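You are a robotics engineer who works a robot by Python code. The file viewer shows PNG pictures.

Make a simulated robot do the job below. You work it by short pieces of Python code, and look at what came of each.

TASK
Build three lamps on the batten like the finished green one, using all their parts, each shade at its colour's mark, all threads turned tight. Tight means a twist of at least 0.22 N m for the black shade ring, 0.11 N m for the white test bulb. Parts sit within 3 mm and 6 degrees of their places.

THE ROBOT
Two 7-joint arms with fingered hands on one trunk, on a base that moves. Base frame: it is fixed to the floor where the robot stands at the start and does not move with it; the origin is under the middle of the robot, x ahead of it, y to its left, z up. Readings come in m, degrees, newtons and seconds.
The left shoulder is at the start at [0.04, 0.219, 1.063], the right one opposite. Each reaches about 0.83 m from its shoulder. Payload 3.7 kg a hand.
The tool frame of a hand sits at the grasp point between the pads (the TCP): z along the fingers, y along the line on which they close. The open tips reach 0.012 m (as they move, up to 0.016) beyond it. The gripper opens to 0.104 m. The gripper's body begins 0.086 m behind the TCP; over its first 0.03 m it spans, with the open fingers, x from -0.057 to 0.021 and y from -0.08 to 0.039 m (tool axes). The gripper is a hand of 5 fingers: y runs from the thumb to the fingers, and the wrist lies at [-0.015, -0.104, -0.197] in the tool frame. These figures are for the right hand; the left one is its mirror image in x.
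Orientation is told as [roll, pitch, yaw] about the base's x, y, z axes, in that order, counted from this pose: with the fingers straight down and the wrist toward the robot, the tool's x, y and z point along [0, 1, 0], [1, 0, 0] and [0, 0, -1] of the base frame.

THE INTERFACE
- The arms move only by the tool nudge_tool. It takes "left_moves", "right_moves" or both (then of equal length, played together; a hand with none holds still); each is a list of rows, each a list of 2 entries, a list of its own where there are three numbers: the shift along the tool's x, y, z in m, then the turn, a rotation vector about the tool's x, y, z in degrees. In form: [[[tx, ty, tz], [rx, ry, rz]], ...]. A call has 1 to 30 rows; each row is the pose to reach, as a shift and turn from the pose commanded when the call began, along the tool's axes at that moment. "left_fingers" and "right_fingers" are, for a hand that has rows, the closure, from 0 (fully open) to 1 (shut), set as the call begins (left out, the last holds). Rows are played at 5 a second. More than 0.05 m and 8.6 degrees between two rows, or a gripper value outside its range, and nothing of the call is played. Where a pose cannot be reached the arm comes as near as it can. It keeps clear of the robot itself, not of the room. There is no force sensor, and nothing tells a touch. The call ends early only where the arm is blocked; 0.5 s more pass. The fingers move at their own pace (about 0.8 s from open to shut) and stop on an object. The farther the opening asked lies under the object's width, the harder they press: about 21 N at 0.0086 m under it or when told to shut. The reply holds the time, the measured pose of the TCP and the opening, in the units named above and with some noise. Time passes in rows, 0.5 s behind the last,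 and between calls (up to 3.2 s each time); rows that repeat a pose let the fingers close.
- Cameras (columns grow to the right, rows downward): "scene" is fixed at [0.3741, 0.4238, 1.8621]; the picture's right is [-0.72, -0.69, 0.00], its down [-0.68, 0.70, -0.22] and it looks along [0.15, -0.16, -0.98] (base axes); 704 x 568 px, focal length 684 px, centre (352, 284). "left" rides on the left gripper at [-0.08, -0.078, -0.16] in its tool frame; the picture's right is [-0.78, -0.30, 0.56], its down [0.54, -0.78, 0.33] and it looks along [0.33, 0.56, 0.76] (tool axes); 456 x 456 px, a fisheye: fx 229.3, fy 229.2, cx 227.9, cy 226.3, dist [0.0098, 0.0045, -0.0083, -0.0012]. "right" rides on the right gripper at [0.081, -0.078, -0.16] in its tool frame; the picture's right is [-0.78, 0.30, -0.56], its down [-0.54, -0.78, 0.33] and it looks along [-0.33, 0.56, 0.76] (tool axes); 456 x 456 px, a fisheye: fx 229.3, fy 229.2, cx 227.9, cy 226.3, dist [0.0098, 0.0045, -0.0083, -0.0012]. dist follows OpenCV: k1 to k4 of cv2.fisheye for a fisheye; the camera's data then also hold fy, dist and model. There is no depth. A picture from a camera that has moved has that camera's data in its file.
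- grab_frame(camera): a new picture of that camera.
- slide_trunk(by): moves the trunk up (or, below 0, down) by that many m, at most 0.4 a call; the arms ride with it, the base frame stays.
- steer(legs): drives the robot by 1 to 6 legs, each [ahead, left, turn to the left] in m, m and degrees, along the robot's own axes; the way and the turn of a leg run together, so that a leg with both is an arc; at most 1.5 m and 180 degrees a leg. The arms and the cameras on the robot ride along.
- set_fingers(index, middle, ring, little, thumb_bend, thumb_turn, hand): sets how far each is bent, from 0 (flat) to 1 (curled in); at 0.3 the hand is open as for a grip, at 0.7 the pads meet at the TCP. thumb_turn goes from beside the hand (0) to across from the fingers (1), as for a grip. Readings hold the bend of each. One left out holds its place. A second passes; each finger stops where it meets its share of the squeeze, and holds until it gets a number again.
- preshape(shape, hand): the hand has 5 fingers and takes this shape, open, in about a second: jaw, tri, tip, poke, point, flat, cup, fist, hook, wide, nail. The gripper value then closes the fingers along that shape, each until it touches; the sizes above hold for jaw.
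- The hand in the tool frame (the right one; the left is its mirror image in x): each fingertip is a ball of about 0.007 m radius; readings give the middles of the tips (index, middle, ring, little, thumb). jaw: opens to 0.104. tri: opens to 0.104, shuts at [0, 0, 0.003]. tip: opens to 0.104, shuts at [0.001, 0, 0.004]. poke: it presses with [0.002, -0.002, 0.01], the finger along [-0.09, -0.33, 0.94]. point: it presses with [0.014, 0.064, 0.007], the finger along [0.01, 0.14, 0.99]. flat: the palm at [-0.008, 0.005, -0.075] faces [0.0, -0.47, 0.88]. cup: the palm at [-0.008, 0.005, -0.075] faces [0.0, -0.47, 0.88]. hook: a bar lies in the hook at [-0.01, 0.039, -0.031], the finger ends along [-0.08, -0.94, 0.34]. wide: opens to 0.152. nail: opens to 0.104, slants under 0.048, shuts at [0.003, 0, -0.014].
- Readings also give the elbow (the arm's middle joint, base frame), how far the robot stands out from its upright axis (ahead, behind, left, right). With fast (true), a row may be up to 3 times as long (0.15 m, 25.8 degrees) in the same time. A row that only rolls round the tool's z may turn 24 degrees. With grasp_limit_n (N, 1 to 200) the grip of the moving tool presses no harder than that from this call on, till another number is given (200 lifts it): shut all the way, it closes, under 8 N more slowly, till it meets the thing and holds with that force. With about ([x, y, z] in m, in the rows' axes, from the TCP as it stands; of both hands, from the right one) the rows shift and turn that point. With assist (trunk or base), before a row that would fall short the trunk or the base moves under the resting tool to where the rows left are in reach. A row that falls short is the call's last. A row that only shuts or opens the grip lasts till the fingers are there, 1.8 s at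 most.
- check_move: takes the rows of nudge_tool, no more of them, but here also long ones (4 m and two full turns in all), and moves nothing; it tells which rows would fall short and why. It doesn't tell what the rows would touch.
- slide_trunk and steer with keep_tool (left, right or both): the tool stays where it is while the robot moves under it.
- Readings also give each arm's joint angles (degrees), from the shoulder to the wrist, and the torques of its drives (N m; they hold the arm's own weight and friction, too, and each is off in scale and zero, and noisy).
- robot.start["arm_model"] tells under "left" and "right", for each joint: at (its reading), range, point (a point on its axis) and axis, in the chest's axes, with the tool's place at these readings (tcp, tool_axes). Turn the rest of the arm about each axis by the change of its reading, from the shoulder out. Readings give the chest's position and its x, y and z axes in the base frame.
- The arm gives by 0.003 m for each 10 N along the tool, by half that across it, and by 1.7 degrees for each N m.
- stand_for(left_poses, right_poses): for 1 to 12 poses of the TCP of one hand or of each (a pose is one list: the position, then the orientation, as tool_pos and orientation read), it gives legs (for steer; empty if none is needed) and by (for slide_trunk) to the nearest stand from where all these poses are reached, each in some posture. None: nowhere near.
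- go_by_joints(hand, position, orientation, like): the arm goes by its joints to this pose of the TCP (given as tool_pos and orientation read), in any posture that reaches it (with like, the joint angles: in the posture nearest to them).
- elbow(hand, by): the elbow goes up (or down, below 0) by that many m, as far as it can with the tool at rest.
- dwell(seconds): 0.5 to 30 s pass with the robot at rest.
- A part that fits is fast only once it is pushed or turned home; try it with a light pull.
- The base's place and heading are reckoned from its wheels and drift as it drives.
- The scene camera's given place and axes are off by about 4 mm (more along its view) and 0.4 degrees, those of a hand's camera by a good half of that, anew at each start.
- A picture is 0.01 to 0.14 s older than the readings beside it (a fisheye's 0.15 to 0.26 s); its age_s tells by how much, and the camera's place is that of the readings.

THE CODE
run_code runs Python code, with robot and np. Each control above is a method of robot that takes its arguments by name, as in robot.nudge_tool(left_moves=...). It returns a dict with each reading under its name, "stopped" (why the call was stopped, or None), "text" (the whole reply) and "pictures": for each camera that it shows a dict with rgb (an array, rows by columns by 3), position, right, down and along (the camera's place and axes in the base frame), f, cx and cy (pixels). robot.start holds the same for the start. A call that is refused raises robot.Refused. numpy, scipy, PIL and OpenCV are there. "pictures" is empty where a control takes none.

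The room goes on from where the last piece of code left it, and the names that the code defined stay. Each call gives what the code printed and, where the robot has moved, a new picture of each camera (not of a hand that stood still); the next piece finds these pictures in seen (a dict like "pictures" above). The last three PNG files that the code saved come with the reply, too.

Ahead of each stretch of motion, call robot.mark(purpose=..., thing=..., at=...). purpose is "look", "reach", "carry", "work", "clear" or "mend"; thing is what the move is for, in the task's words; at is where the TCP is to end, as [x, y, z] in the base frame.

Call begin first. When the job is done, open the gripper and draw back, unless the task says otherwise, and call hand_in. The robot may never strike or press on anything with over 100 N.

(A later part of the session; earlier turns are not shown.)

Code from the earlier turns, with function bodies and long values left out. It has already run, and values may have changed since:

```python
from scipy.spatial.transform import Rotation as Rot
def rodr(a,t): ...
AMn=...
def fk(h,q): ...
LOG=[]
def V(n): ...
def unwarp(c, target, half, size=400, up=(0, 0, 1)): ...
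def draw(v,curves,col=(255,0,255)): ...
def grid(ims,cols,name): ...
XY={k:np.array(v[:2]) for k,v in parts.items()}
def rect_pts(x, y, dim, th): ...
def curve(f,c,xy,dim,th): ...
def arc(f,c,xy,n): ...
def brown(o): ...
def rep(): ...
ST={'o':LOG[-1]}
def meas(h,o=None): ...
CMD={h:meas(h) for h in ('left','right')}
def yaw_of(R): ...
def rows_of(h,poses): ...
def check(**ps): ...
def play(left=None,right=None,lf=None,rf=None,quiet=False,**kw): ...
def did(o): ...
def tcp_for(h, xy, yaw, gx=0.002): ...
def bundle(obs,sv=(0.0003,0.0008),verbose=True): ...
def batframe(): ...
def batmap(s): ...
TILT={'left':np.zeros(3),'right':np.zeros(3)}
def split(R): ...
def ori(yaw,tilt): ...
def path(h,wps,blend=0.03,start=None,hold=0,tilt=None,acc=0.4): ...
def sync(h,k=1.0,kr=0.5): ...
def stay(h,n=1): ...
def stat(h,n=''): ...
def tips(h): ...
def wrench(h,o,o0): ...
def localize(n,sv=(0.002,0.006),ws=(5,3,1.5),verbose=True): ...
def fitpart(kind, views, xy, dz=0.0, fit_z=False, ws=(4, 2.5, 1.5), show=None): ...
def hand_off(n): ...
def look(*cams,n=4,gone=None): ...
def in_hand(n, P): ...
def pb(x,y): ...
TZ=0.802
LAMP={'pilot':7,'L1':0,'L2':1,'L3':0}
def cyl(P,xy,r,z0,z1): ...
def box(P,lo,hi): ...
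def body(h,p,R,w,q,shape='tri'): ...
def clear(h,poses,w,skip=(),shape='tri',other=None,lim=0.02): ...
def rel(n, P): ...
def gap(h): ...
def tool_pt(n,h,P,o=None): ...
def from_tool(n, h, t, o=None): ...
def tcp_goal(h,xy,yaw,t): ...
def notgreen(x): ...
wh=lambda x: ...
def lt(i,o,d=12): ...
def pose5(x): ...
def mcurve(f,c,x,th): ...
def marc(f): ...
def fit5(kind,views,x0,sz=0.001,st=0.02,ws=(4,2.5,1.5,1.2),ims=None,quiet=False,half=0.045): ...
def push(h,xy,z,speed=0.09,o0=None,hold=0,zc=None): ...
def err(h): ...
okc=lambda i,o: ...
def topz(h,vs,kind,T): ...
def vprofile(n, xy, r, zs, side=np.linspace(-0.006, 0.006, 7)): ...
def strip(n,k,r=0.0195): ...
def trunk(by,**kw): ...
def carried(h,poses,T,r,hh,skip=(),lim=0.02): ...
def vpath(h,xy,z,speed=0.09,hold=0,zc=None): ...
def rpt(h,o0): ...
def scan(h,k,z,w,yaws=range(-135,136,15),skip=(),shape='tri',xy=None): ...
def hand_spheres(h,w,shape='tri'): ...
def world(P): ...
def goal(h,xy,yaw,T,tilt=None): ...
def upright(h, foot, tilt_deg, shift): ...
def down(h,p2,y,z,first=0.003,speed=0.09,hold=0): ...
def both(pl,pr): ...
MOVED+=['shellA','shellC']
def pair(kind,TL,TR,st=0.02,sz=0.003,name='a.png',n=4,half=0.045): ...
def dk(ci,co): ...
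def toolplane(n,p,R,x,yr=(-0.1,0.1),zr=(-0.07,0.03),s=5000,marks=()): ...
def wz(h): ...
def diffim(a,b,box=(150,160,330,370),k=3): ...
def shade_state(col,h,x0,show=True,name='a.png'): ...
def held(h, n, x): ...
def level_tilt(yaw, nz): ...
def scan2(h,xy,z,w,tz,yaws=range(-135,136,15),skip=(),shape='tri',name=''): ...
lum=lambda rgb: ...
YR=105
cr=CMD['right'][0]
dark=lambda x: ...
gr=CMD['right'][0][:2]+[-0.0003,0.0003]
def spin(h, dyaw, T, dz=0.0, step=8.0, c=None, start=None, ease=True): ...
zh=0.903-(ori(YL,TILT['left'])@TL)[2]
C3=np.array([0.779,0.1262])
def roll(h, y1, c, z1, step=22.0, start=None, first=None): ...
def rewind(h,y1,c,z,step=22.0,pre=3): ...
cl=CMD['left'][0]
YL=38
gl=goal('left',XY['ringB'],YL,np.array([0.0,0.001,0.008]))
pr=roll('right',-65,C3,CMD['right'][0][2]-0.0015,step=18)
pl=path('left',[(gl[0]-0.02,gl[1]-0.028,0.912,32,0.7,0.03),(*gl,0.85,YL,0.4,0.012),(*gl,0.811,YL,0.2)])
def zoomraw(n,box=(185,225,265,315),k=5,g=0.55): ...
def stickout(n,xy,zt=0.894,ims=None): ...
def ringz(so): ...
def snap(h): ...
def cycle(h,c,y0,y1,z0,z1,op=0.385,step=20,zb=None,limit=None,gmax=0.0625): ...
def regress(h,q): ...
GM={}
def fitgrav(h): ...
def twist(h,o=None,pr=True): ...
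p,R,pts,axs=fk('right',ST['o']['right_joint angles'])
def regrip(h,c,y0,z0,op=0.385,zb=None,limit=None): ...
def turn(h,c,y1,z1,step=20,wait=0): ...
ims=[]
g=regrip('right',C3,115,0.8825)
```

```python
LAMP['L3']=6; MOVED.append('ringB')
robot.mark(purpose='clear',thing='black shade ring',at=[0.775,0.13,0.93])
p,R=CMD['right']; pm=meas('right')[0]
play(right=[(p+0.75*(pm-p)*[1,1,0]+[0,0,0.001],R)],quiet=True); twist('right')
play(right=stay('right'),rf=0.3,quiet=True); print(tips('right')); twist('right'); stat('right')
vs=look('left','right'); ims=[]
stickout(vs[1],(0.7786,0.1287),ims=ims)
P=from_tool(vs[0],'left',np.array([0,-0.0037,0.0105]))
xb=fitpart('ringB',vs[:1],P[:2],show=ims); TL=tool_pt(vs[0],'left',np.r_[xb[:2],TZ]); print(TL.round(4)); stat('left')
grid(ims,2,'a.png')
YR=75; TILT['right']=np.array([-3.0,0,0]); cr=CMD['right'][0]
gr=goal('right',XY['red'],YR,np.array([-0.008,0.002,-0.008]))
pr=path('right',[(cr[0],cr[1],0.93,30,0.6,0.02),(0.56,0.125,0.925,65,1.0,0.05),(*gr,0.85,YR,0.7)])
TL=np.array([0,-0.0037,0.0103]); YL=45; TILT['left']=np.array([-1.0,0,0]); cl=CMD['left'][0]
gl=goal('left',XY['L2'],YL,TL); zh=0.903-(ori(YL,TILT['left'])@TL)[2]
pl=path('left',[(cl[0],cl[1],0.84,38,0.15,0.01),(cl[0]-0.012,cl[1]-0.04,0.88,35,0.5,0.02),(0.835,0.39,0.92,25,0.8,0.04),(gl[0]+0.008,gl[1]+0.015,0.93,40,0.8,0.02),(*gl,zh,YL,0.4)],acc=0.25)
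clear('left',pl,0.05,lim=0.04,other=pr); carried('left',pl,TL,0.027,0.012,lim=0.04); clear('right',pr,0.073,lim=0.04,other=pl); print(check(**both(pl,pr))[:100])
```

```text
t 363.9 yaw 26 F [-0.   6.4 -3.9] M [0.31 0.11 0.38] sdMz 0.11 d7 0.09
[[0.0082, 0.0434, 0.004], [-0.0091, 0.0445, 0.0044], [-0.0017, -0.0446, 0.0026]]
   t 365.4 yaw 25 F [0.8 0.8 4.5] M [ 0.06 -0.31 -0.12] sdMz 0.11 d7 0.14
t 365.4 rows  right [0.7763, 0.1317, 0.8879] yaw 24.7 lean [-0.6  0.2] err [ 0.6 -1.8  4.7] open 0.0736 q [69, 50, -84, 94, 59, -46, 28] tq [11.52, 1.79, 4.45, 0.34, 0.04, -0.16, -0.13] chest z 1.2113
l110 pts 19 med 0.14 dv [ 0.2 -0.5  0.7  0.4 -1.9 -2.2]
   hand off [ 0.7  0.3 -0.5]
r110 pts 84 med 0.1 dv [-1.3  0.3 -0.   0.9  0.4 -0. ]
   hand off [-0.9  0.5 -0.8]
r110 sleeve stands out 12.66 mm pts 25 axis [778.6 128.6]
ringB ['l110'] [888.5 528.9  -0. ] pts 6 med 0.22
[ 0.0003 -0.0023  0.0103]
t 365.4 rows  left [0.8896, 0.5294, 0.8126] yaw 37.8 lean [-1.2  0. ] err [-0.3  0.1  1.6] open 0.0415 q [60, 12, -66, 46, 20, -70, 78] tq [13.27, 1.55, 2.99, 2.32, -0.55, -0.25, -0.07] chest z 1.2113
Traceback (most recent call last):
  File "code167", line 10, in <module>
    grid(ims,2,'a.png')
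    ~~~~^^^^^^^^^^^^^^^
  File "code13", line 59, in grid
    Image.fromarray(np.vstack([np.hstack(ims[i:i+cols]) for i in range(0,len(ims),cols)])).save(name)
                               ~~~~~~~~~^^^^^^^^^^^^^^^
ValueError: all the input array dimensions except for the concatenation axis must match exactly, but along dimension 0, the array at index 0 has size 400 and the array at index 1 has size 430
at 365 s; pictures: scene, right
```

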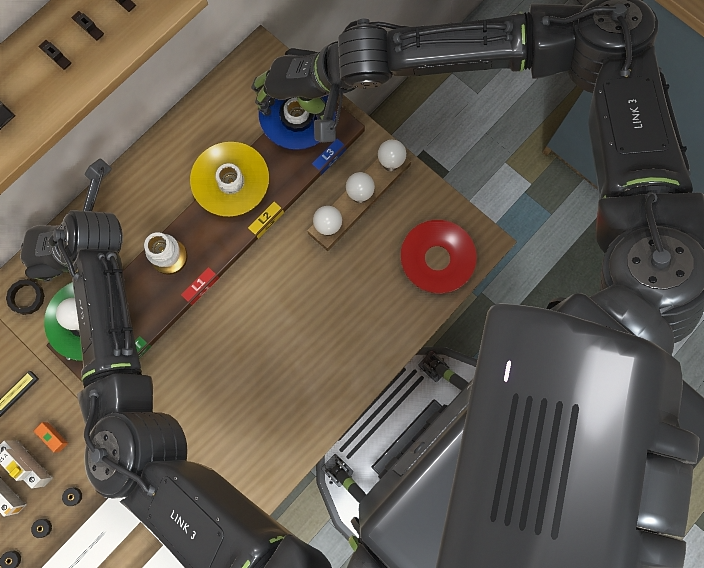

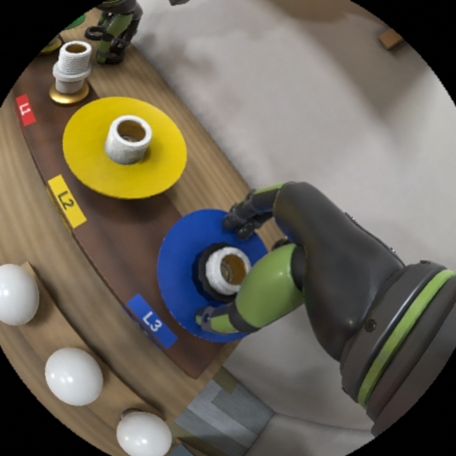

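```python
YR=75; TILT['right']=np.array([-3.0,0,0]); cr=CMD['right'][0]
gr=goal('right',XY['red'],YR,np.array([-0.008,0.002,-0.008]))
pr=path('right',[(cr[0],cr[1],0.93,30,0.6,0.02),(0.56,0.125,0.925,68,1.0,0.05),(*gr,0.85,YR,0.7)])
TL=np.array([0,-0.003,0.0103]); YL=45; TILT['left']=np.array([-1.0,0,0]); cl=CMD['left'][0]
gl=goal('left',XY['L2'],YL,TL); zh=0.903-(ori(YL,TILT['left'])@TL)[2]
pl=path('left',[(cl[0],cl[1],0.84,38,0.15,0.01),(cl[0]-0.008,cl[1]-0.03,0.885,33,0.5,0.02),(0.845,0.40,0.925,20,0.8,0.04),(gl[0]+0.008,gl[1]+0.015,0.93,40,0.8,0.02),(*gl,zh,YL,0.4)],acc=0.25)
clear('left',pl,0.05,lim=0.04,other=pr); carried('left',pl,TL,0.027,0.012,lim=0.04); clear('right',pr,0.073,lim=0.04,other=pl); print(check(**both(pl,pr))[:100])
```

```text
left 17 rows; near: {'wall': (27, 2, 1), 'shelf': (32, 6, 15), 'ringC': (35, 0, 4), 'pilot': (24, 0, 10), 'L1': (29, 8, 19), 'L2': (10, 16, 19)} ik 0.0 q [65, -13, -69, 56, 17, -106, 100]
  load near: {'L1': (30, 9), 'L2': (8, 16)}
right 13 rows; near: {'red': (21, 12, 19), 'bulbB': (38, 6, 3), 'L3': (-1, 0, 0)} ik 0.0 q [54, 85, -97, 135, 77, -27, -33]
every row is in reach
left fingertips at the last pose, as now bent (base frame): [[0.803, 0.291, 0.
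at 365 s; pictures: scene
```

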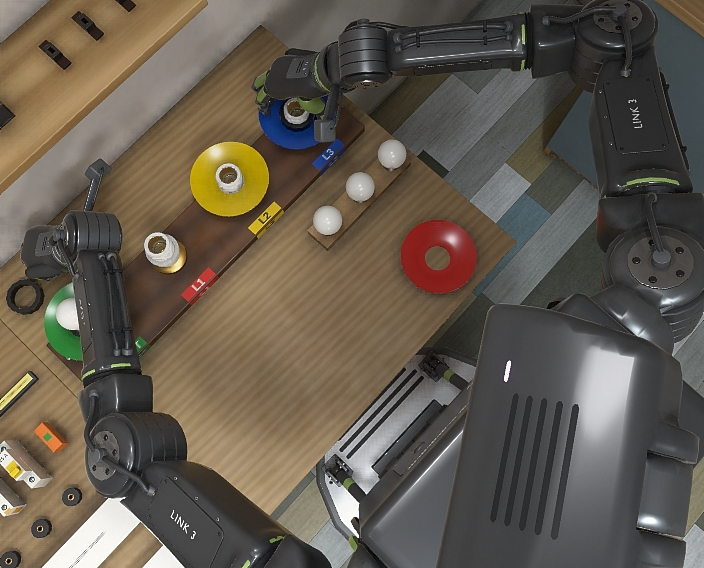

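```python
robot.mark(purpose='carry',thing='black shade ring',at=[*gl,zh])
play(left=pl,right=pr)
o=did(robot.preshape(shape='wide',hand='right')); oL=o
vs=look('left','right','scene'); ims=[]
P=from_tool(vs[0],'left',TL); print(P,tips('left'))
xa=fit5('ring',vs,[*P,0,0],st=0.02,sz=0.002,ims=ims); print(held('left',vs[0],xa))
s=fit5('shell',vs[:1],[*XY['L2'],0.8615,0,0],st=0.005,sz=0.0005,ws=(2.5,1.5,1.2))
xr=fit5('red',vs[1:],[*XY['red'],TZ,0,0],st=0.003,sz=0.0003,half=0.09,ims=ims)
x3=fit5('ring',vs,[0.7786,0.1287,0.870,0,0],st=0.005,sz=0.003)
grid(ims,3,'a.png')
```

```text
t 370.0 rows 17 left [0.777, 0.2779, 0.9143] yaw 44.6 lean [-1.   0.2] err [-0.3  0.9  0.9] open 0.0422 q [72, -11, -82, 57, 33, -102, 107] tq [13.28, -1.49, 3.87, 1.91, -0.84, -0.42, -0.01] chest z 1.2113
t 370.0 rows 17 right [0.4602, 0.1267, 0.8482] yaw 75.0 lean [-3.  -0.2] err [ 0.3  0.8 -1.8] open 0.0744 q [52, 85, -95, 136, 76, -27, -32] tq [4.56, 5.07, 3.61, 2.95, 0.14, 0.8, 0.1] chest z 1.2113
l111 pts 32 med 0.11 dv [-0.5 -0.5  0.7  0.6 -1.4 -0.7]
   hand off [ 0.4  0.9 -0.1]
r111 pts 81 med 0.19 dv [-0.2  0.1  0.1 -1.7  2.1 -3.2]
   hand off [-0.1 -0.1 -0.2]
[0.7754 0.277  0.9039] [[-0.0088, 0.0275, 0.0052], [0.009, 0.0256, 0.0039], [0.0013, -0.0326, 0.0032]]
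ring ['l111', 'r111', 's111'] foot [774.3 276.5 904.2] tilt [ 0.6 -0. ] sd [0.4 0.3 0.4] [0.6 0.8] pts 50 med 0.14
(array([ 0.0004, -0.0042,  0.01  ]), array([-0.0039,  0.0099, -0.9999]))
shell ['l111'] foot [773.8 277.9 861.5] tilt [ 0. -0.] sd [0.3 0.5 0.5] [0.3 0.3] pts 13 med 0.14
red ['r111', 's111'] foot [469.1 124.3 802. ] tilt [ 0. -0.] sd [0.2 0.3 0.3] [0.2 0.2] pts 36 med 0.14
ring ['l111', 'r111', 's111'] foot [777.5 129.2 872.8] tilt [0. 0.] sd [0.2 0.3 0.8] [0.3 0.3] pts 48 med 0.31
at 371 s; pictures: scene, right, left, a.png
```

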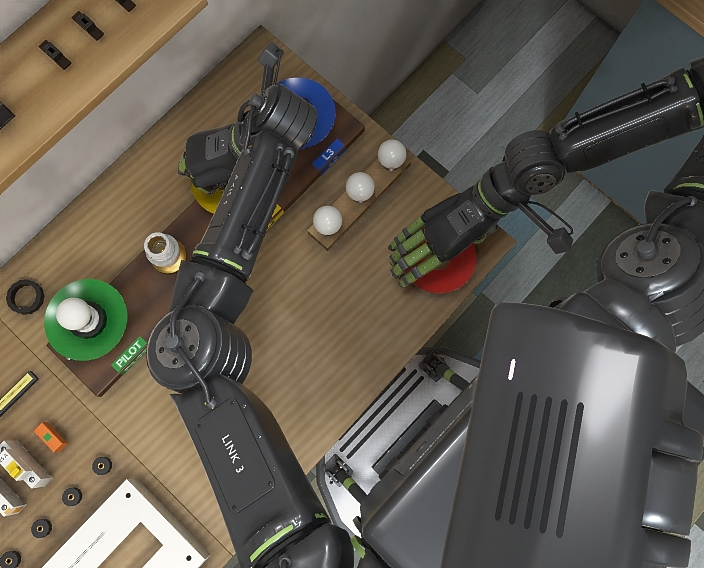

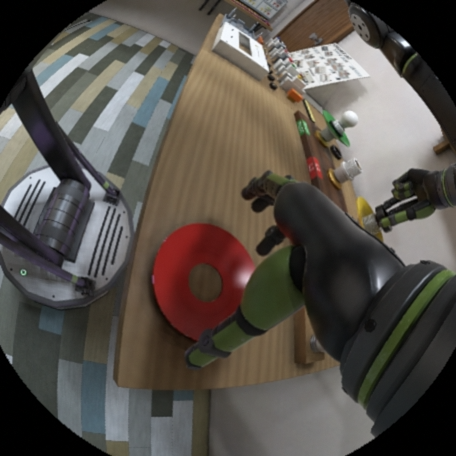

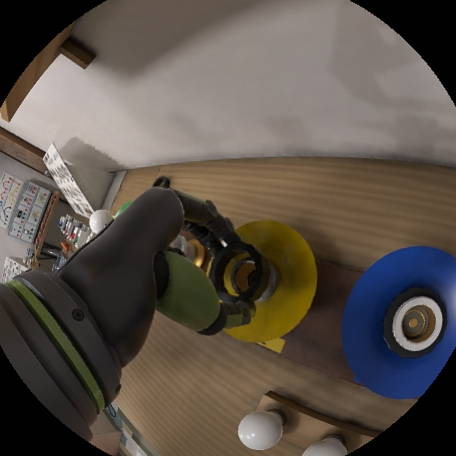

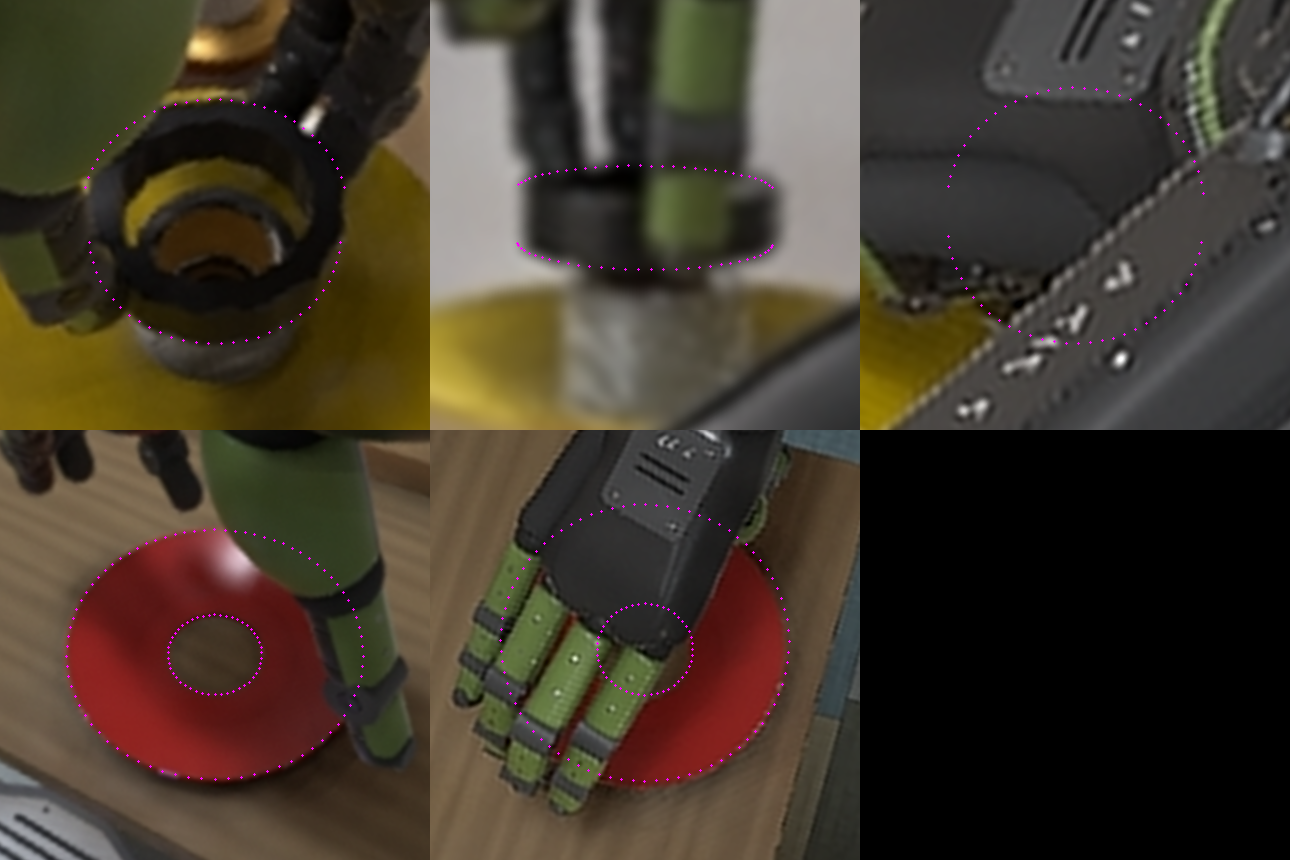

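```python
TL,NL=held('left',vs[0],xa)
xr1=fit5('red',vs[1:2],xr,st=0.003,sz=0.0003,half=0.09)
P=rel(vs[1],np.r_[xr1[:2],0.8155]); gr=P[:2]-(ori(YR,TILT['right'])@np.array([-0.008,0.001,-0.008]))[:2]-[0.0005,0.0005]; print(gr,CMD['right'][0])
pr=path('right',[(*gr,0.83,YR,0.25,0.006),(*gr,0.8065,YR,0.15)])
gl=CMD['left'][0][:2]+[0.0003,0.0]
play(left=vpath('left',gl,0.899,0.07),right=pr,rf=0.09,quiet=True); e=rpt('left',oL); stat('right'); print(wz('right'))
if e<0.002:
    play(left=vpath('left',gl,0.8875,0.08),quiet=True); rpt('left',oL)
vs=look('left','right'); ims=[]
stickout(vs[0],XY['L2'],zt=0.8945,ims=ims); print(tips('left'),gap('left'))
xr1=fit5('red',vs[1:2],xr1,st=0.003,sz=0.0003,half=0.09); print('red in tool',tool_pt(vs[1],'right',xr1[:3]+[0,0,0.0135]).round(4))
grid(ims,1,'a.png')
```

```text
red ['r111'] foot [469.1 124.3 802.1] tilt [ 0.  -0.1] sd [0.2 0.3 0.3] [0.2 0.2] pts 29 med 0.1
[0.4602 0.1257] [0.4599 0.1259 0.85  ]
  left t 372.6 at [0.7766, 0.2773, 0.8996] err [-1.   0.3  0.6] lean [-1.   0.2] F [ 1.3 -3.1 -0.2] gap [ 0.0606 -0.0038]
t 372.6 rows  right [0.4604, 0.1266, 0.8048] yaw 75.0 lean [-3.  -0.2] err [ 0.2  0.9 -1.7] open 0.1387 q [47, 80, -98, 129, 72, -21, -32] tq [4.64, 5.62, 3.78, 2.58, 0.13, 0.92, -0.04] chest z 1.213
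[816.9 816.2 820.6 839.1 809.1]
  left t 373.9 at [0.7761, 0.2775, 0.8903] err [-1.5  0.5  2.8] lean [-1. -0.] F [-3.7  3.2  4.9] gap [ 0.0606 -0.0038]
l112 pts 24 med 0.14 dv [-1.2 -1.   1.1  3.1 -0.8  2.2]
   hand off [0.7 1.8 0.2]
r112 pts 51 med 0.19 dv [-0.4 -0.9  0.7 -1.7  3.5 -3.2]
   hand off [-0.3  1.1 -0.4]
l112 sleeve stands out 2.17 mm pts 25 axis [774.6 276.1]
[[-0.0088, 0.0275, 0.0052], [0.009, 0.0256, 0.0039], [0.0003, -0.0341, 0.0031]] (np.float64(0.060649999999999996), np.float64(-0.003774999999999999))
red ['r112'] foot [469.2 125.7 802.1] tilt [ 0.  -0.1] sd [0.3 0.4 0.3] [0.2 0.2] pts 17 med 0.05
red in tool [-0.009   0.0012 -0.0106]
at 374 s; pictures: scene, right, left, a.png
```

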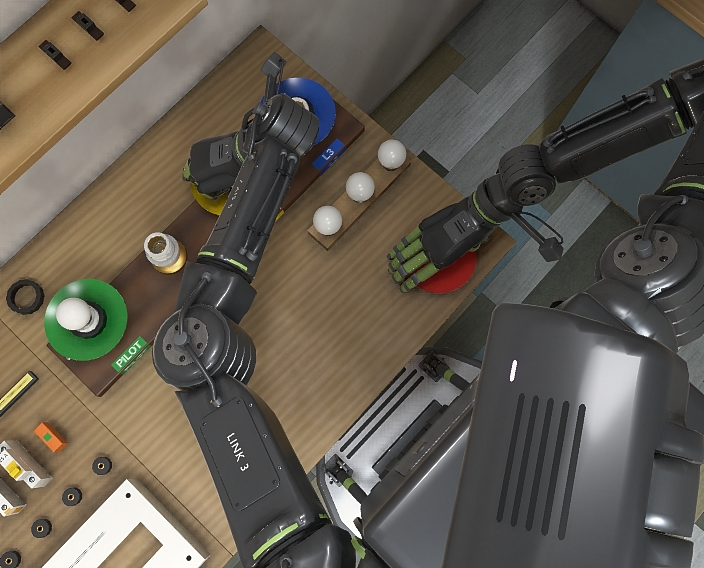

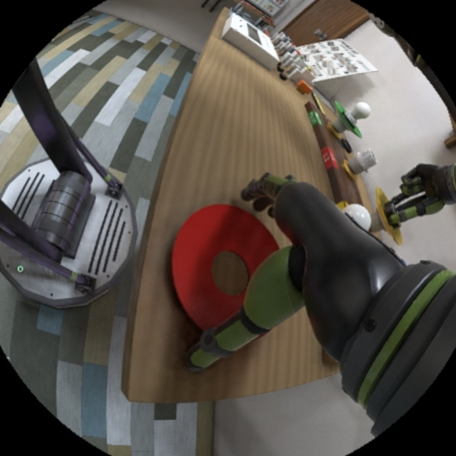

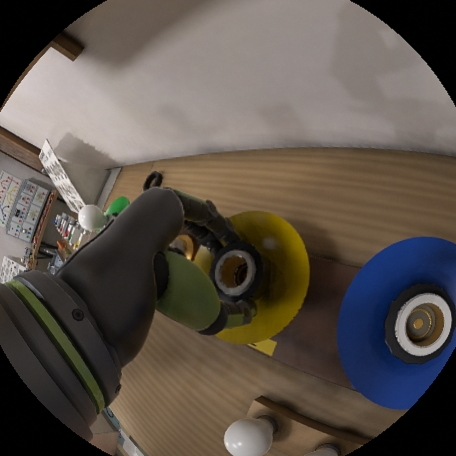

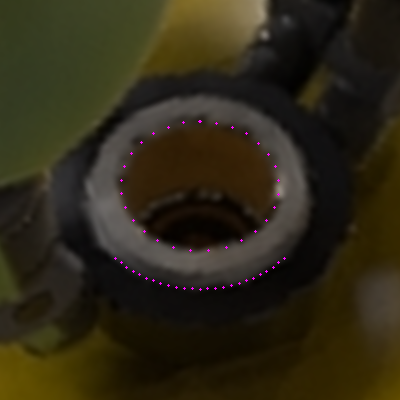

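```python
C2=np.array([0.7748,0.2758])
st=(np.r_[meas('left')[0][:2],CMD['left'][0][2]],CMD['left'][1])
pl=spin('left',-137,TL,dz=-0.001,c=C2,start=st)
clear('left',pl,0.05,lim=0.04,skip=('L2',)); print(check(left=pl)[:60])
robot.mark(purpose='work',thing='black shade ring',at=[*XY['L2'],0.888])
play(left=pl); twist('left'); print(tips('left'),gap('left'))
t=ST['o']['text']; i=t.find('joints allow'); print(t[i-6:i+60])
ims=[]; stickout(snap('left'),C2,zt=0.8945,ims=ims); grid(ims,1,'a.png')
```

```text
left 19 rows; near: {'shelf': (24, 18, 15), 'L3': (37, 18, 4)} ik 0.0 q [73, 5, -82, 47, 106, -61, -61]
every row is in reach
left fingertips at the last pose, as n
t 378.2 rows 19 left [0.7754, 0.2727, 0.8893] yaw -91.8 lean [-1.3  0.1] err [ 0.4 -1.   2.8] open 0.0419 q [72, 5, -80, 48, 104, -62, -60] tq [12.65, 0.63, 3.08, 2.02, 0.77, -1.57, 0.14] chest z 1.2139
   t 378.2 yaw -92 F [ 6.6 -4.5 -0.1] M [-0.09  0.02  0.04] sdMz 0.11 d7 -0.15
[[-0.008, 0.0281, 0.0047], [0.01, 0.0265, 0.004], [0.0021, -0.0321, 0.003]] (np.float64(0.059399999999999994), np.float64(-0.0023999999999999994))

left joints allow a turn about the tool's z of: [20.0, -160.0]
tr
l113 sleeve stands out 2.92 mm pts 25 axis [775.3 276.3]
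at 378 s; pictures: scene, left, a.png
```

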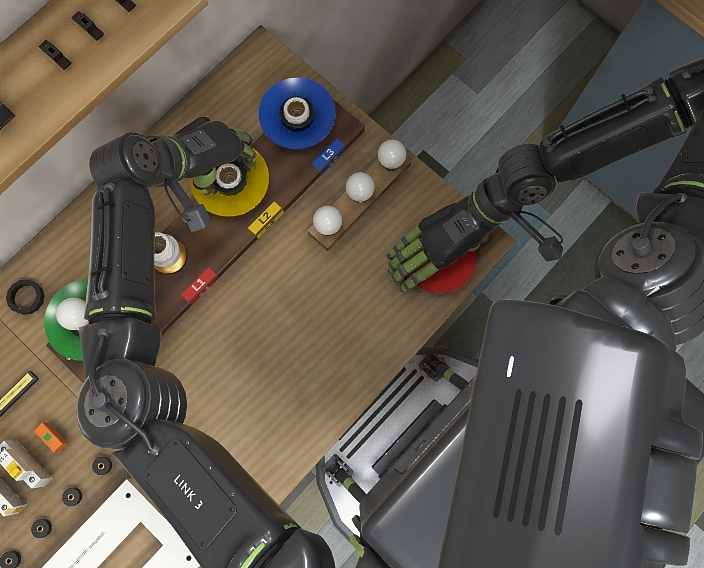

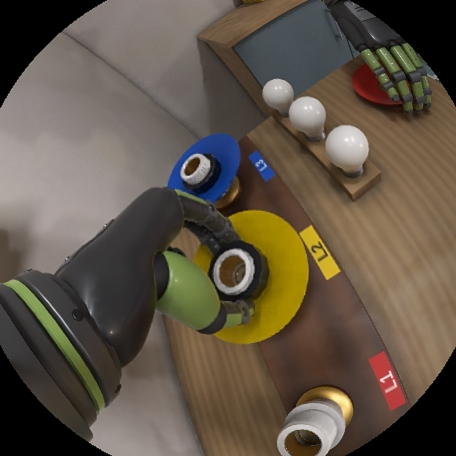

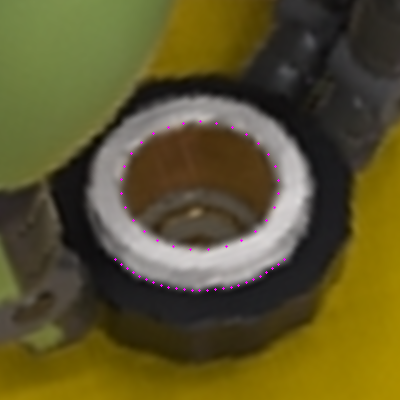

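```python
for y in (52,58,64):
    p=roll('left',y,C2,0.889,step=23,first=0.889); clear('left',p,0.064,lim=0.04,skip=('L2',)); print(y,check(left=p)[:160].split('\n')[0])
```

```text
left 8 rows; near: {'shelf': (28, 0, 15), 'L3': (35, 0, 4)} ik 0.0 q [73, -14, -88, 48, 40, -99, 114]
52 every row is in reach
left 9 rows; near: {'shelf': (28, 0, 15), 'L3': (35, 0, 4)} ik 0.0 q [73, -17, -87, 42, 41, -100, 117]
58 every row is in reach
left 9 rows; near: {'shelf': (28, 0, 15), 'L3': (35, 0, 4)} ik 5.7 q [72, -20, -85, 35, 39, -102, 119]
64 every row is in reach
at 378 s; pictures: scene
```

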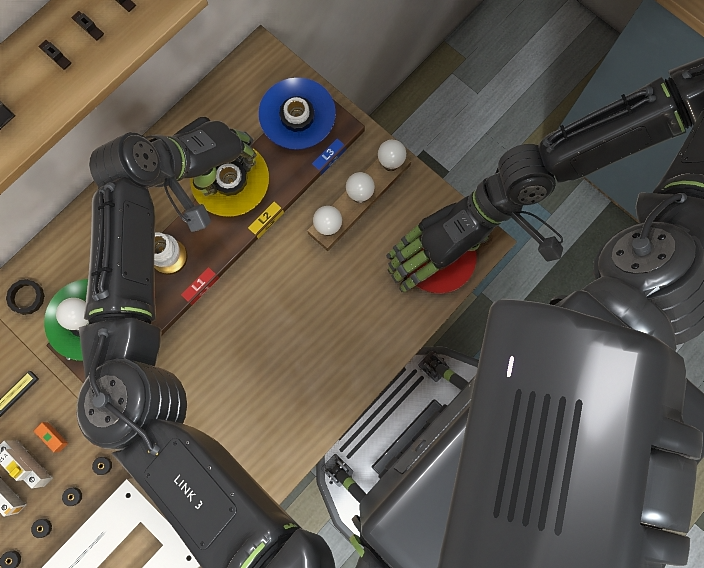

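```python
TURN={'L2':137.0}
def strokes(h,lamp,c,y0,y1,n,ztop,zt,ims,zmin=0.8835,zbmin=0.888):
    for i in range(n):
        z0=max(zmin,ztop-TURN[lamp]/360*0.0025); z1=max(zmin,ztop-(TURN[lamp]+y0-y1)/360*0.0025)
        g=regrip(h,c,y0,z0,op=0.39,zb=max(z0,zbmin))
        m=turn(h,c,y1,z1,step=20,wait=2 if g>0.0625 else 0); TURN[lamp]+=y0-y1
        stickout(snap(h),meas(h)[0][:2],zt=zt,ims=ims); print('   turned',TURN[lamp],'-> %.2f mm'%(TURN[lamp]/360*2.5))
        if m>0.28 or ST['o']['stopped'] or np.abs(err(h)[:2]).max()>0.004: print('halt'); break
ims=[]; strokes('left','L2',C2,56,-93,4,0.8903,0.8945,ims); grid(ims,4,'a.png')
```

```text
grip [ 0.0597 -0.0009] err [-1.1  1.2  0.5]
t 384.9 gap [0.0592 0.0005] err [ 3.  -0.2  1.6] yaw -93.0 tq [1.81, -2.06, 0.31] tips x [-0.008   0.0102  0.0032] 
   t 384.9 yaw -93 F [ 9.5 -3.8 -3.2] M [ 0.06 -0.22  0.18] sdMz 0.11 d7 -0.32
l114 sleeve stands out 4.01 mm pts 25 axis [775.9 274.7]
   turned 286.0 -> 1.99 mm
grip [ 0.06   -0.0008] err [-1.5  0.4  1. ]
t 392.4 gap [ 0.0599 -0.0001] err [ 2.2 -0.4  2.5] yaw -93.2 tq [1.7, -2.03, 0.28] tips x [-0.0081  0.01    0.0013] 
   t 392.4 yaw -93 F [ 9.3 -4.6 -3.4] M [ 0.15 -0.17  0.16] sdMz 0.11 d7 -0.29
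l115 sleeve stands out 5.00 mm pts 25 axis [777.2 276.3]
   turned 435.0 -> 3.02 mm
grip [ 0.0605 -0.0014] err [-1.4  0.7  1.3]
t 399.8 gap [0.059  0.0001] err [ 2.5 -0.7  0.7] yaw -93.1 tq [1.5, -2.28, 0.3] tips x [-0.0084  0.0087  0.0012] 
   t 399.8 yaw -93 F [ 9.6 -6.2 -3.7] M [ 0.13 -0.2   0.15] sdMz 0.11 d7 -0.31
l116 sleeve stands out 6.17 mm pts 25 axis [777.  276.2]
   turned 584.0 -> 4.06 mm
grip [ 0.0598 -0.0009] err [-1.2 -0.9 -0. ]
t 406.5 gap [0.0596 0.0004] err [ 3.  -0.9  2.3] yaw -93.3 tq [1.54, -1.96, 0.23] tips x [-0.0089  0.0091  0.0019] 
   t 406.5 yaw -93 F [ 8.4 -4.5 -3.4] M [ 0.01 -0.19  0.2 ] sdMz 0.11 d7 -0.24
l117 sleeve stands out 7.42 mm pts 25 axis [776.7 276.3]
   turned 733.0 -> 5.09 mm
at 407 s; pictures: scene, left, a.png
```

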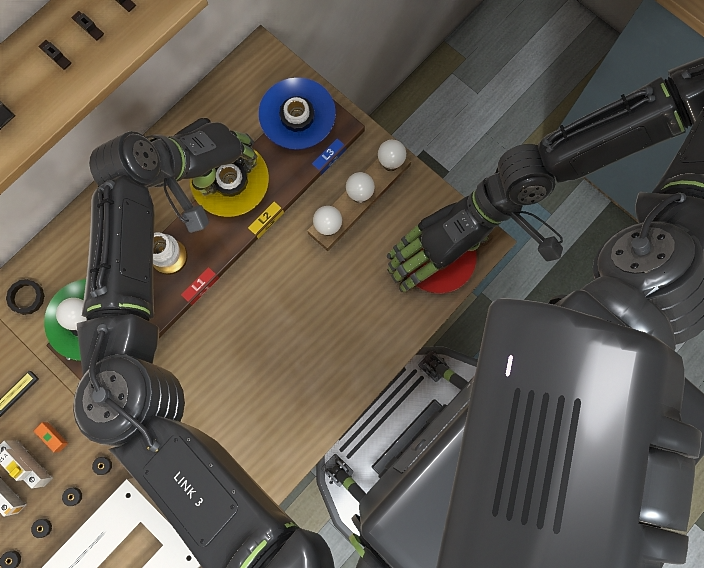

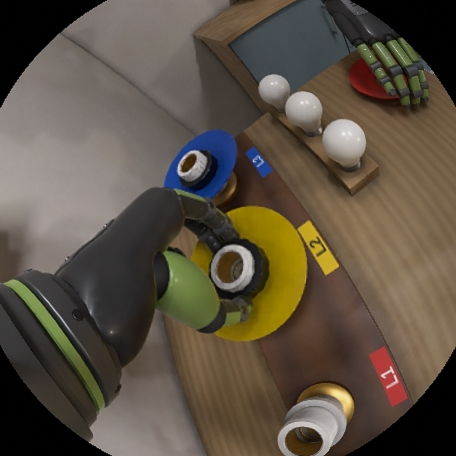

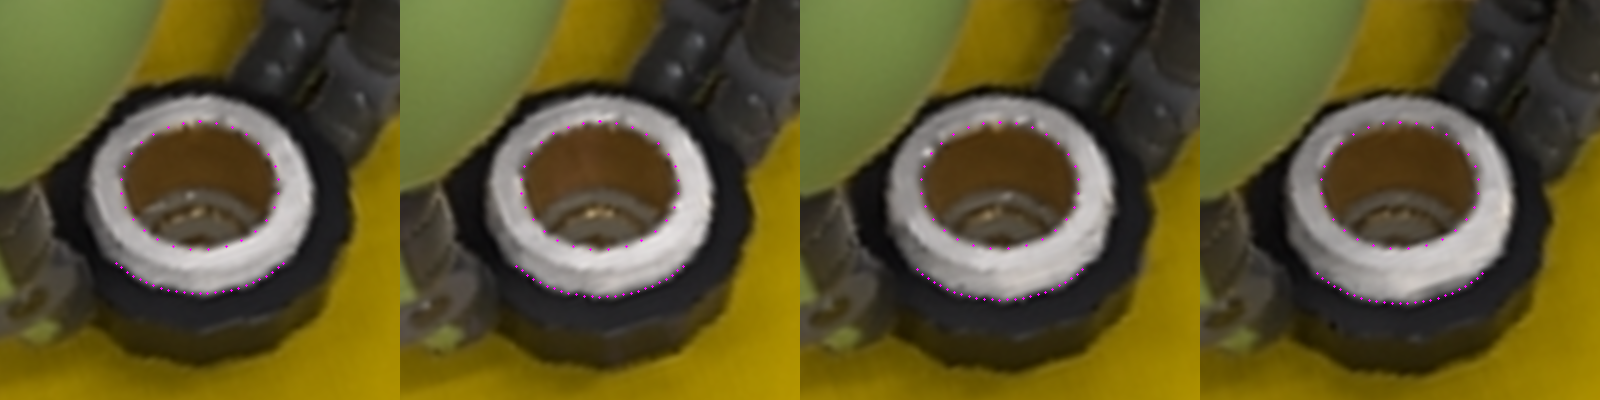

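```python
def turn(h,c,y1,z1,step=20,wait=0):
    rows=roll(h,y1,c,z1,step=step); p0=CMD[h][0]; y0=split(CMD[h][1])[0]
    rows=[(np.r_[p0[:2]+(c-p0[:2])*(split(R)[0]-y0)/(y1-y0),p[2]],R) for p,R in rows]
    try: play(**{h:stay(h,wait)+rows},quiet=True)
    except robot.Refused as e:
        print('refused',e); play(**{h:stay(h,wait)+roll(h,y1,p0[:2],z1,step=step)},quiet=True)
    o=ST['o']
    print('t',o['time'],'gap',np.round(gap(h),4),'err',(err(h)*1000).round(1),'yaw %.1f'%split(meas(h)[1])[0],'tq',o[h+'_joint torques'][4:],'tips x',np.array(tips(h))[:,0].round(4),o['stopped'] or '')
    return twist(h)
def strokes(h,lamp,c,c1,y0,y1,n,ztop,zt,ims,zmin=0.8835,zbmin=0.888,mmax=0.3):
    for i in range(n):
        z0=max(zmin,ztop-TURN[lamp]/360*0.0025); z1=max(zmin,ztop-(TURN[lamp]+y0-y1)/360*0.0025)
        g=regrip(h,c,y0,z0,op=0.39,zb=max(z0,zbmin))
        m=turn(h,c1,y1,z1,step=20,wait=2 if g>0.0625 else 0); TURN[lamp]+=y0-y1
        stickout(snap(h),meas(h)[0][:2],zt=zt,ims=ims); print('   turned',TURN[lamp],'-> %.2f mm'%(TURN[lamp]/360*2.5))
        if m>mmax or ST['o']['stopped'] or np.abs(err(h)[:2]).max()>0.004: print('halt'); break
C2a=np.array([0.7750,0.2758]); C2b=np.array([0.7785,0.2746])
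ims=[]; strokes('left','L2',C2a,C2b,56,-93,4,0.8903,0.8945,ims); grid(ims,4,'a.png')
```

```text
grip [ 0.06   -0.0009] err [-1.8 -0.1  0.4]
t 413.6 gap [ 0.06  -0.001] err [ 0.4 -1.   0.8] yaw -93.3 tq [0.97, -0.94, 0.07] tips x [-0.0088  0.0098  0.0009] 
   t 413.6 yaw -93 F [ 4.3 -2.9 -1.4] M [-0.01 -0.01  0.08] sdMz 0.11 d7 -0.08
l118 sleeve stands out 7.78 mm pts 25 axis [777.7 276.2]
   turned 882.0 -> 6.12 mm
grip [ 0.061  -0.0015] err [-2.   1.9  0.7]
t 420.1 gap [ 0.06  -0.001] err [ 0.7 -1.3  0.9] yaw -93.0 tq [0.78, -0.81, 0.02] tips x [-0.0088  0.0091  0.0013] 
   t 420.1 yaw -93 F [ 3.4 -2.8 -0.8] M [-0.01 -0.02  0.11] sdMz 0.11 d7 -0.03
l119 sleeve stands out 9.03 mm pts 25 axis [775.9 275.4]
   turned 1031.0 -> 7.16 mm
grip [ 0.0642 -0.0013] err [-1.  -0.1 -0.1]
t 426.6 gap [ 0.0604 -0.0012] err [-0.4  0.1  0. ] yaw -93.0 tq [1.49, -0.84, 0.12] tips x [-0.0091  0.008  -0.0006] 
   t 426.6 yaw -93 F [ 4.4 -1.7 -3.1] M [ 0.08 -0.15  0.15] sdMz 0.11 d7 -0.13
l120 sleeve stands out 10.57 mm pts 25 axis [775.6 274.7]
   turned 1180.0 -> 8.19 mm
grip [ 0.0656 -0.0014] err [-0.3  0.5  0.1]
t 432.9 gap [ 0.0594 -0.0008] err [ 0.1 -0.2  0.3] yaw -92.9 tq [1.3, -0.8, 0.1] tips x [-0.0084  0.0107  0.0004] 
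   t 432.9 yaw -93 F [ 4.1 -2.4 -3. ] M [ 0.12 -0.09  0.11] sdMz 0.11 d7 -0.11
l121 sleeve stands out 11.12 mm pts 25 axis [776.1 275.8]
   turned 1329.0 -> 9.23 mm
at 433 s; pictures: scene, a.png
```

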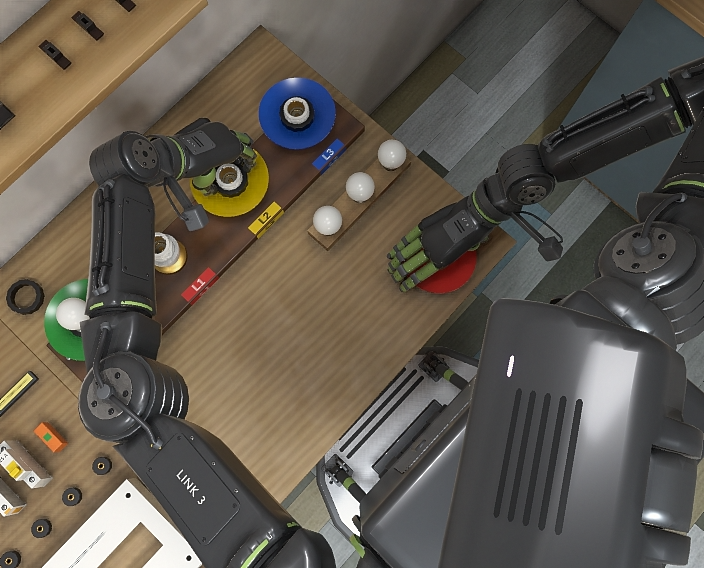

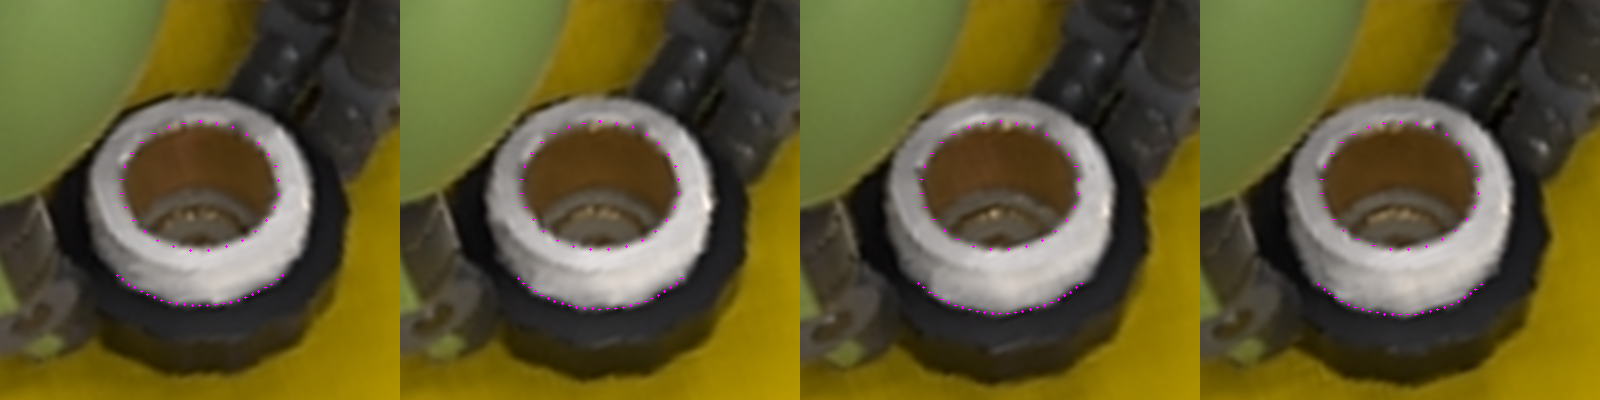

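```python
def cat(ca,cb,y,y0,y1): return ca+(cb-ca)*(y-y0)/(y1-y0)
g=regrip('left',C2a,56,0.8835,op=0.39,zb=0.888); ims=[]; yprev=56
for y,st in ((-40,18),(-58,9),(-76,9),(-93,9)):
    m=turn('left',cat(C2a,C2b,y,56,-93),y,0.8833,step=st,wait=2 if (y==-40 and g>0.0625) else 0); TURN['L2']+=yprev-y; yprev=y
    stickout(snap('left'),meas('left')[0][:2],zt=0.8945,ims=ims); print('   turned',TURN['L2'])
    if m>0.42 or np.abs(err('left')[:2]).max()>0.005: break
grid(ims,4,'a.png')
```

```text
grip [ 0.0631 -0.0014] err [-0.4 -0.1  0. ]
t 438.7 gap [ 0.0616 -0.001 ] err [0.4 0.8 0. ] yaw -40.3 tq [0.54, 1.41, 0.09] tips x [-0.0091  0.0097  0.0009] 
   t 438.7 yaw -40 F [ 2.5  2.  -2. ] M [ 0.29 -0.28  0.33] sdMz 0.08 d7 -0.10
l122 sleeve stands out 12.42 mm pts 25 axis [776.7 275.1]
   turned 1425.0
t 439.8 gap [ 0.0592 -0.0009] err [ 0.9  1.2 -1.3] yaw -57.8 tq [0.8, 0.85, 0.1] tips x [-0.0091  0.0088 -0.0007] 
   t 439.8 yaw -58 F [ 2.9  1.9 -1.8] M [-0.05 -0.13  0.1 ] sdMz 0.10 d7 -0.11
l123 sleeve stands out 12.03 mm pts 25 axis [775.5 276.4]
   turned 1443.0
t 440.8 gap [ 0.0602 -0.0007] err [ 2.1 -0.1 -0.4] yaw -75.5 tq [1.69, -0.24, -0.12] tips x [-0.0082  0.0088 -0.0042] 
   t 440.8 yaw -76 F [ 5.2  0.6 -3.2] M [ 0.11 -0.26  0.6 ] sdMz 0.10 d7 0.11
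l124 sleeve stands out 11.83 mm pts 25 axis [776.4 276. ]
   turned 1461.0
at 441 s; pictures: scene, left, a.png
```

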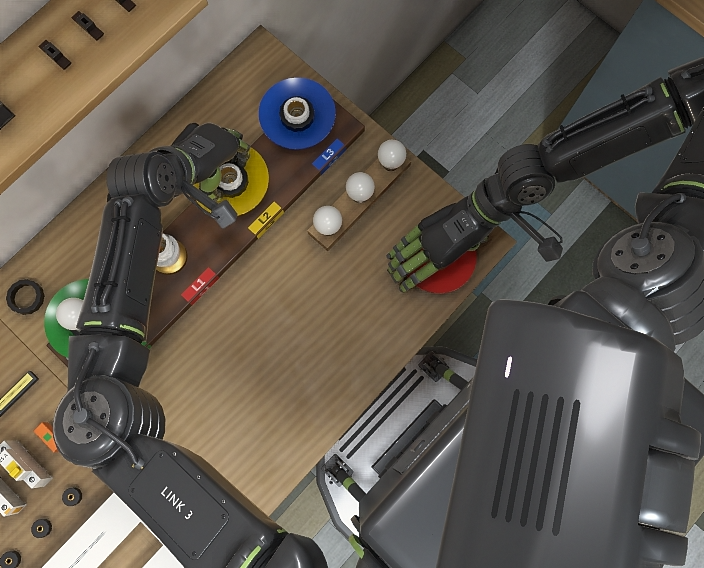

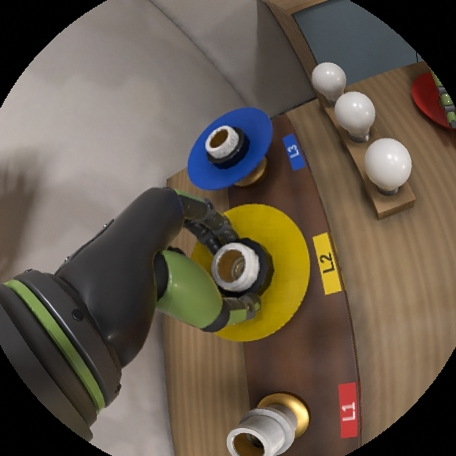

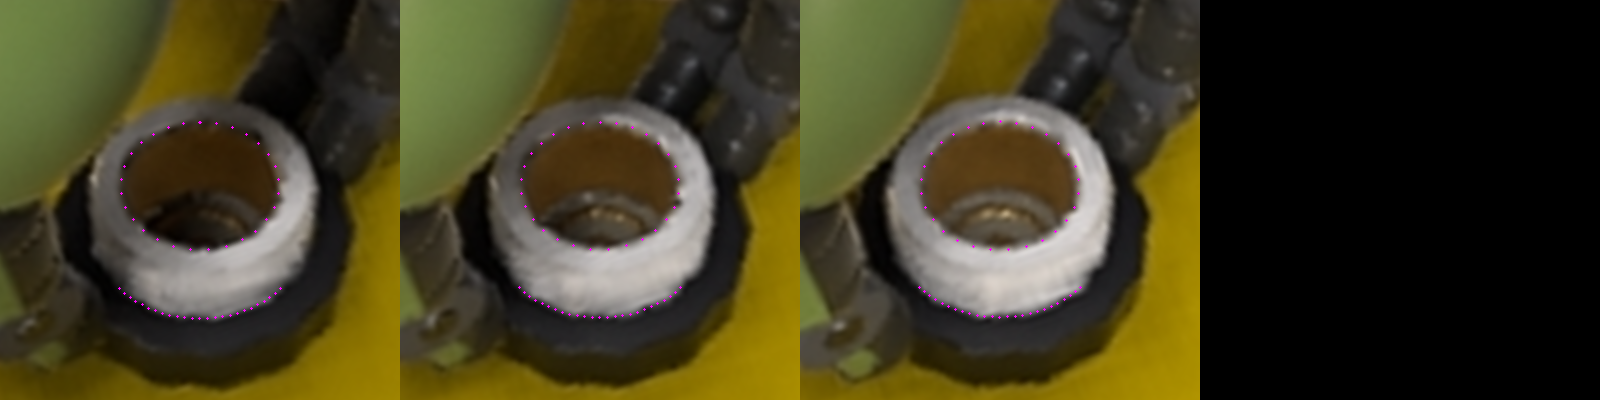

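```python
robot.mark(purpose='reach',thing='red shade',at=[*gr,0.806])
ms=[]
o=play(right=stay('right'),rf=0.19,grasp_limit_n=10,quiet=True); print(o['time'],o['right_fingertips'],wz('right')); ms.append(twist('left'))
o=play(right=stay('right'),rf=0.31,quiet=True); print(o['time'],o['right_fingertips'],wz('right'),err('right')*1000,o['right_opening']); ms.append(twist('left'))
o=did(robot.dwell(seconds=0.5)); ms.append(twist('left'))
print(o['right_fingertips'],wz('right'),err('right')*1000,o['right_opening'],np.mean(ms),tips('left'))
vs,xr2=shade_state('red','right',[*xr1[:2],TZ,0,0],show=False)
p,R=meas('right')
grid([draw(unwarp(V(n),p+R@np.array(t),0.035,430),[]) for n in vs[:2] for t in ([0.0,-0.065,-0.01],[-0.005,0.06,-0.01])],2,'a.png')
```

```text
442.1 [[0.0056, 0.0684, -0.0026], [-0.0113, 0.0702, -0.0029], [-0.0286, 0.0687, -0.0055], [-0.044, 0.0659, -0.0258], [0.0012, -0.0696, -0.0045]] [813.3 813.8 816.3 836.5 808.5]
   t 442.1 yaw -76 F [ 4.5 -0.  -3.2] M [ 0.06 -0.07  0.55] sdMz 0.10 d7 0.22
443.4 [[0.006, 0.0646, 0.0], [-0.0109, 0.0633, 0.0021], [-0.0278, 0.0619, -0.0005], [-0.0422, 0.0551, -0.0186], [0.0009, -0.0641, -0.0014]] [810.  807.9 810.5 828.3 806.4] [ 1.1334 -1.0004  1.    ] 0.1111
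   t 443.4 yaw -75 F [ 3.5 -0.3 -3. ] M [ 0.16 -0.22  0.78] sdMz 0.10 d7 0.34
   t 443.9 yaw -75 F [ 3.3 -0.1 -3.1] M [ 0.01 -0.18  0.69] sdMz 0.10 d7 0.32
[[0.006, 0.0646, 0.0], [-0.0108, 0.0621, 0.0017], [-0.0278, 0.0619, -0.0005], [-0.0422, 0.0551, -0.0186], [0.0011, -0.0654, -0.001]] [810.  808.2 810.5 828.3 806. ] [ 1.2334 -0.7004  1.    ] 0.1111 0.6709504673340333 [[-0.0094, 0.0294, 0.0042], [0.0088, 0.0274, 0.0031], [0.0003, -0.0311, 0.0025]]
l125 pts 77 med 0.2 dv [ 1.2  1.2 -2.1  2.2  2.1 -0.7]
   hand off [-1.6  2.1  0.5]
r125 pts 50 med 0.17 dv [-0.2 -1.1  0.5 -2.5  1.2 -3.6]
   hand off [-0.3  1.2 -0.1]
red ['l125', 'r125', 's125'] foot [469.2 124.2 800.9] tilt [-0.9 -0.5] sd [0.3 0.3 0.9] [1.2 0.5] pts 45 med 0.09
red rim centre in tool [-0.0077  0.0009 -0.0069] normal [ 0.009  0.052 -0.999] rim over tips [  3.4   5.4   3.4 -14.2   9.2] dist [65.4 61.6 64.4 63.7 66.5]
at 444 s; pictures: scene, right, a.png
```

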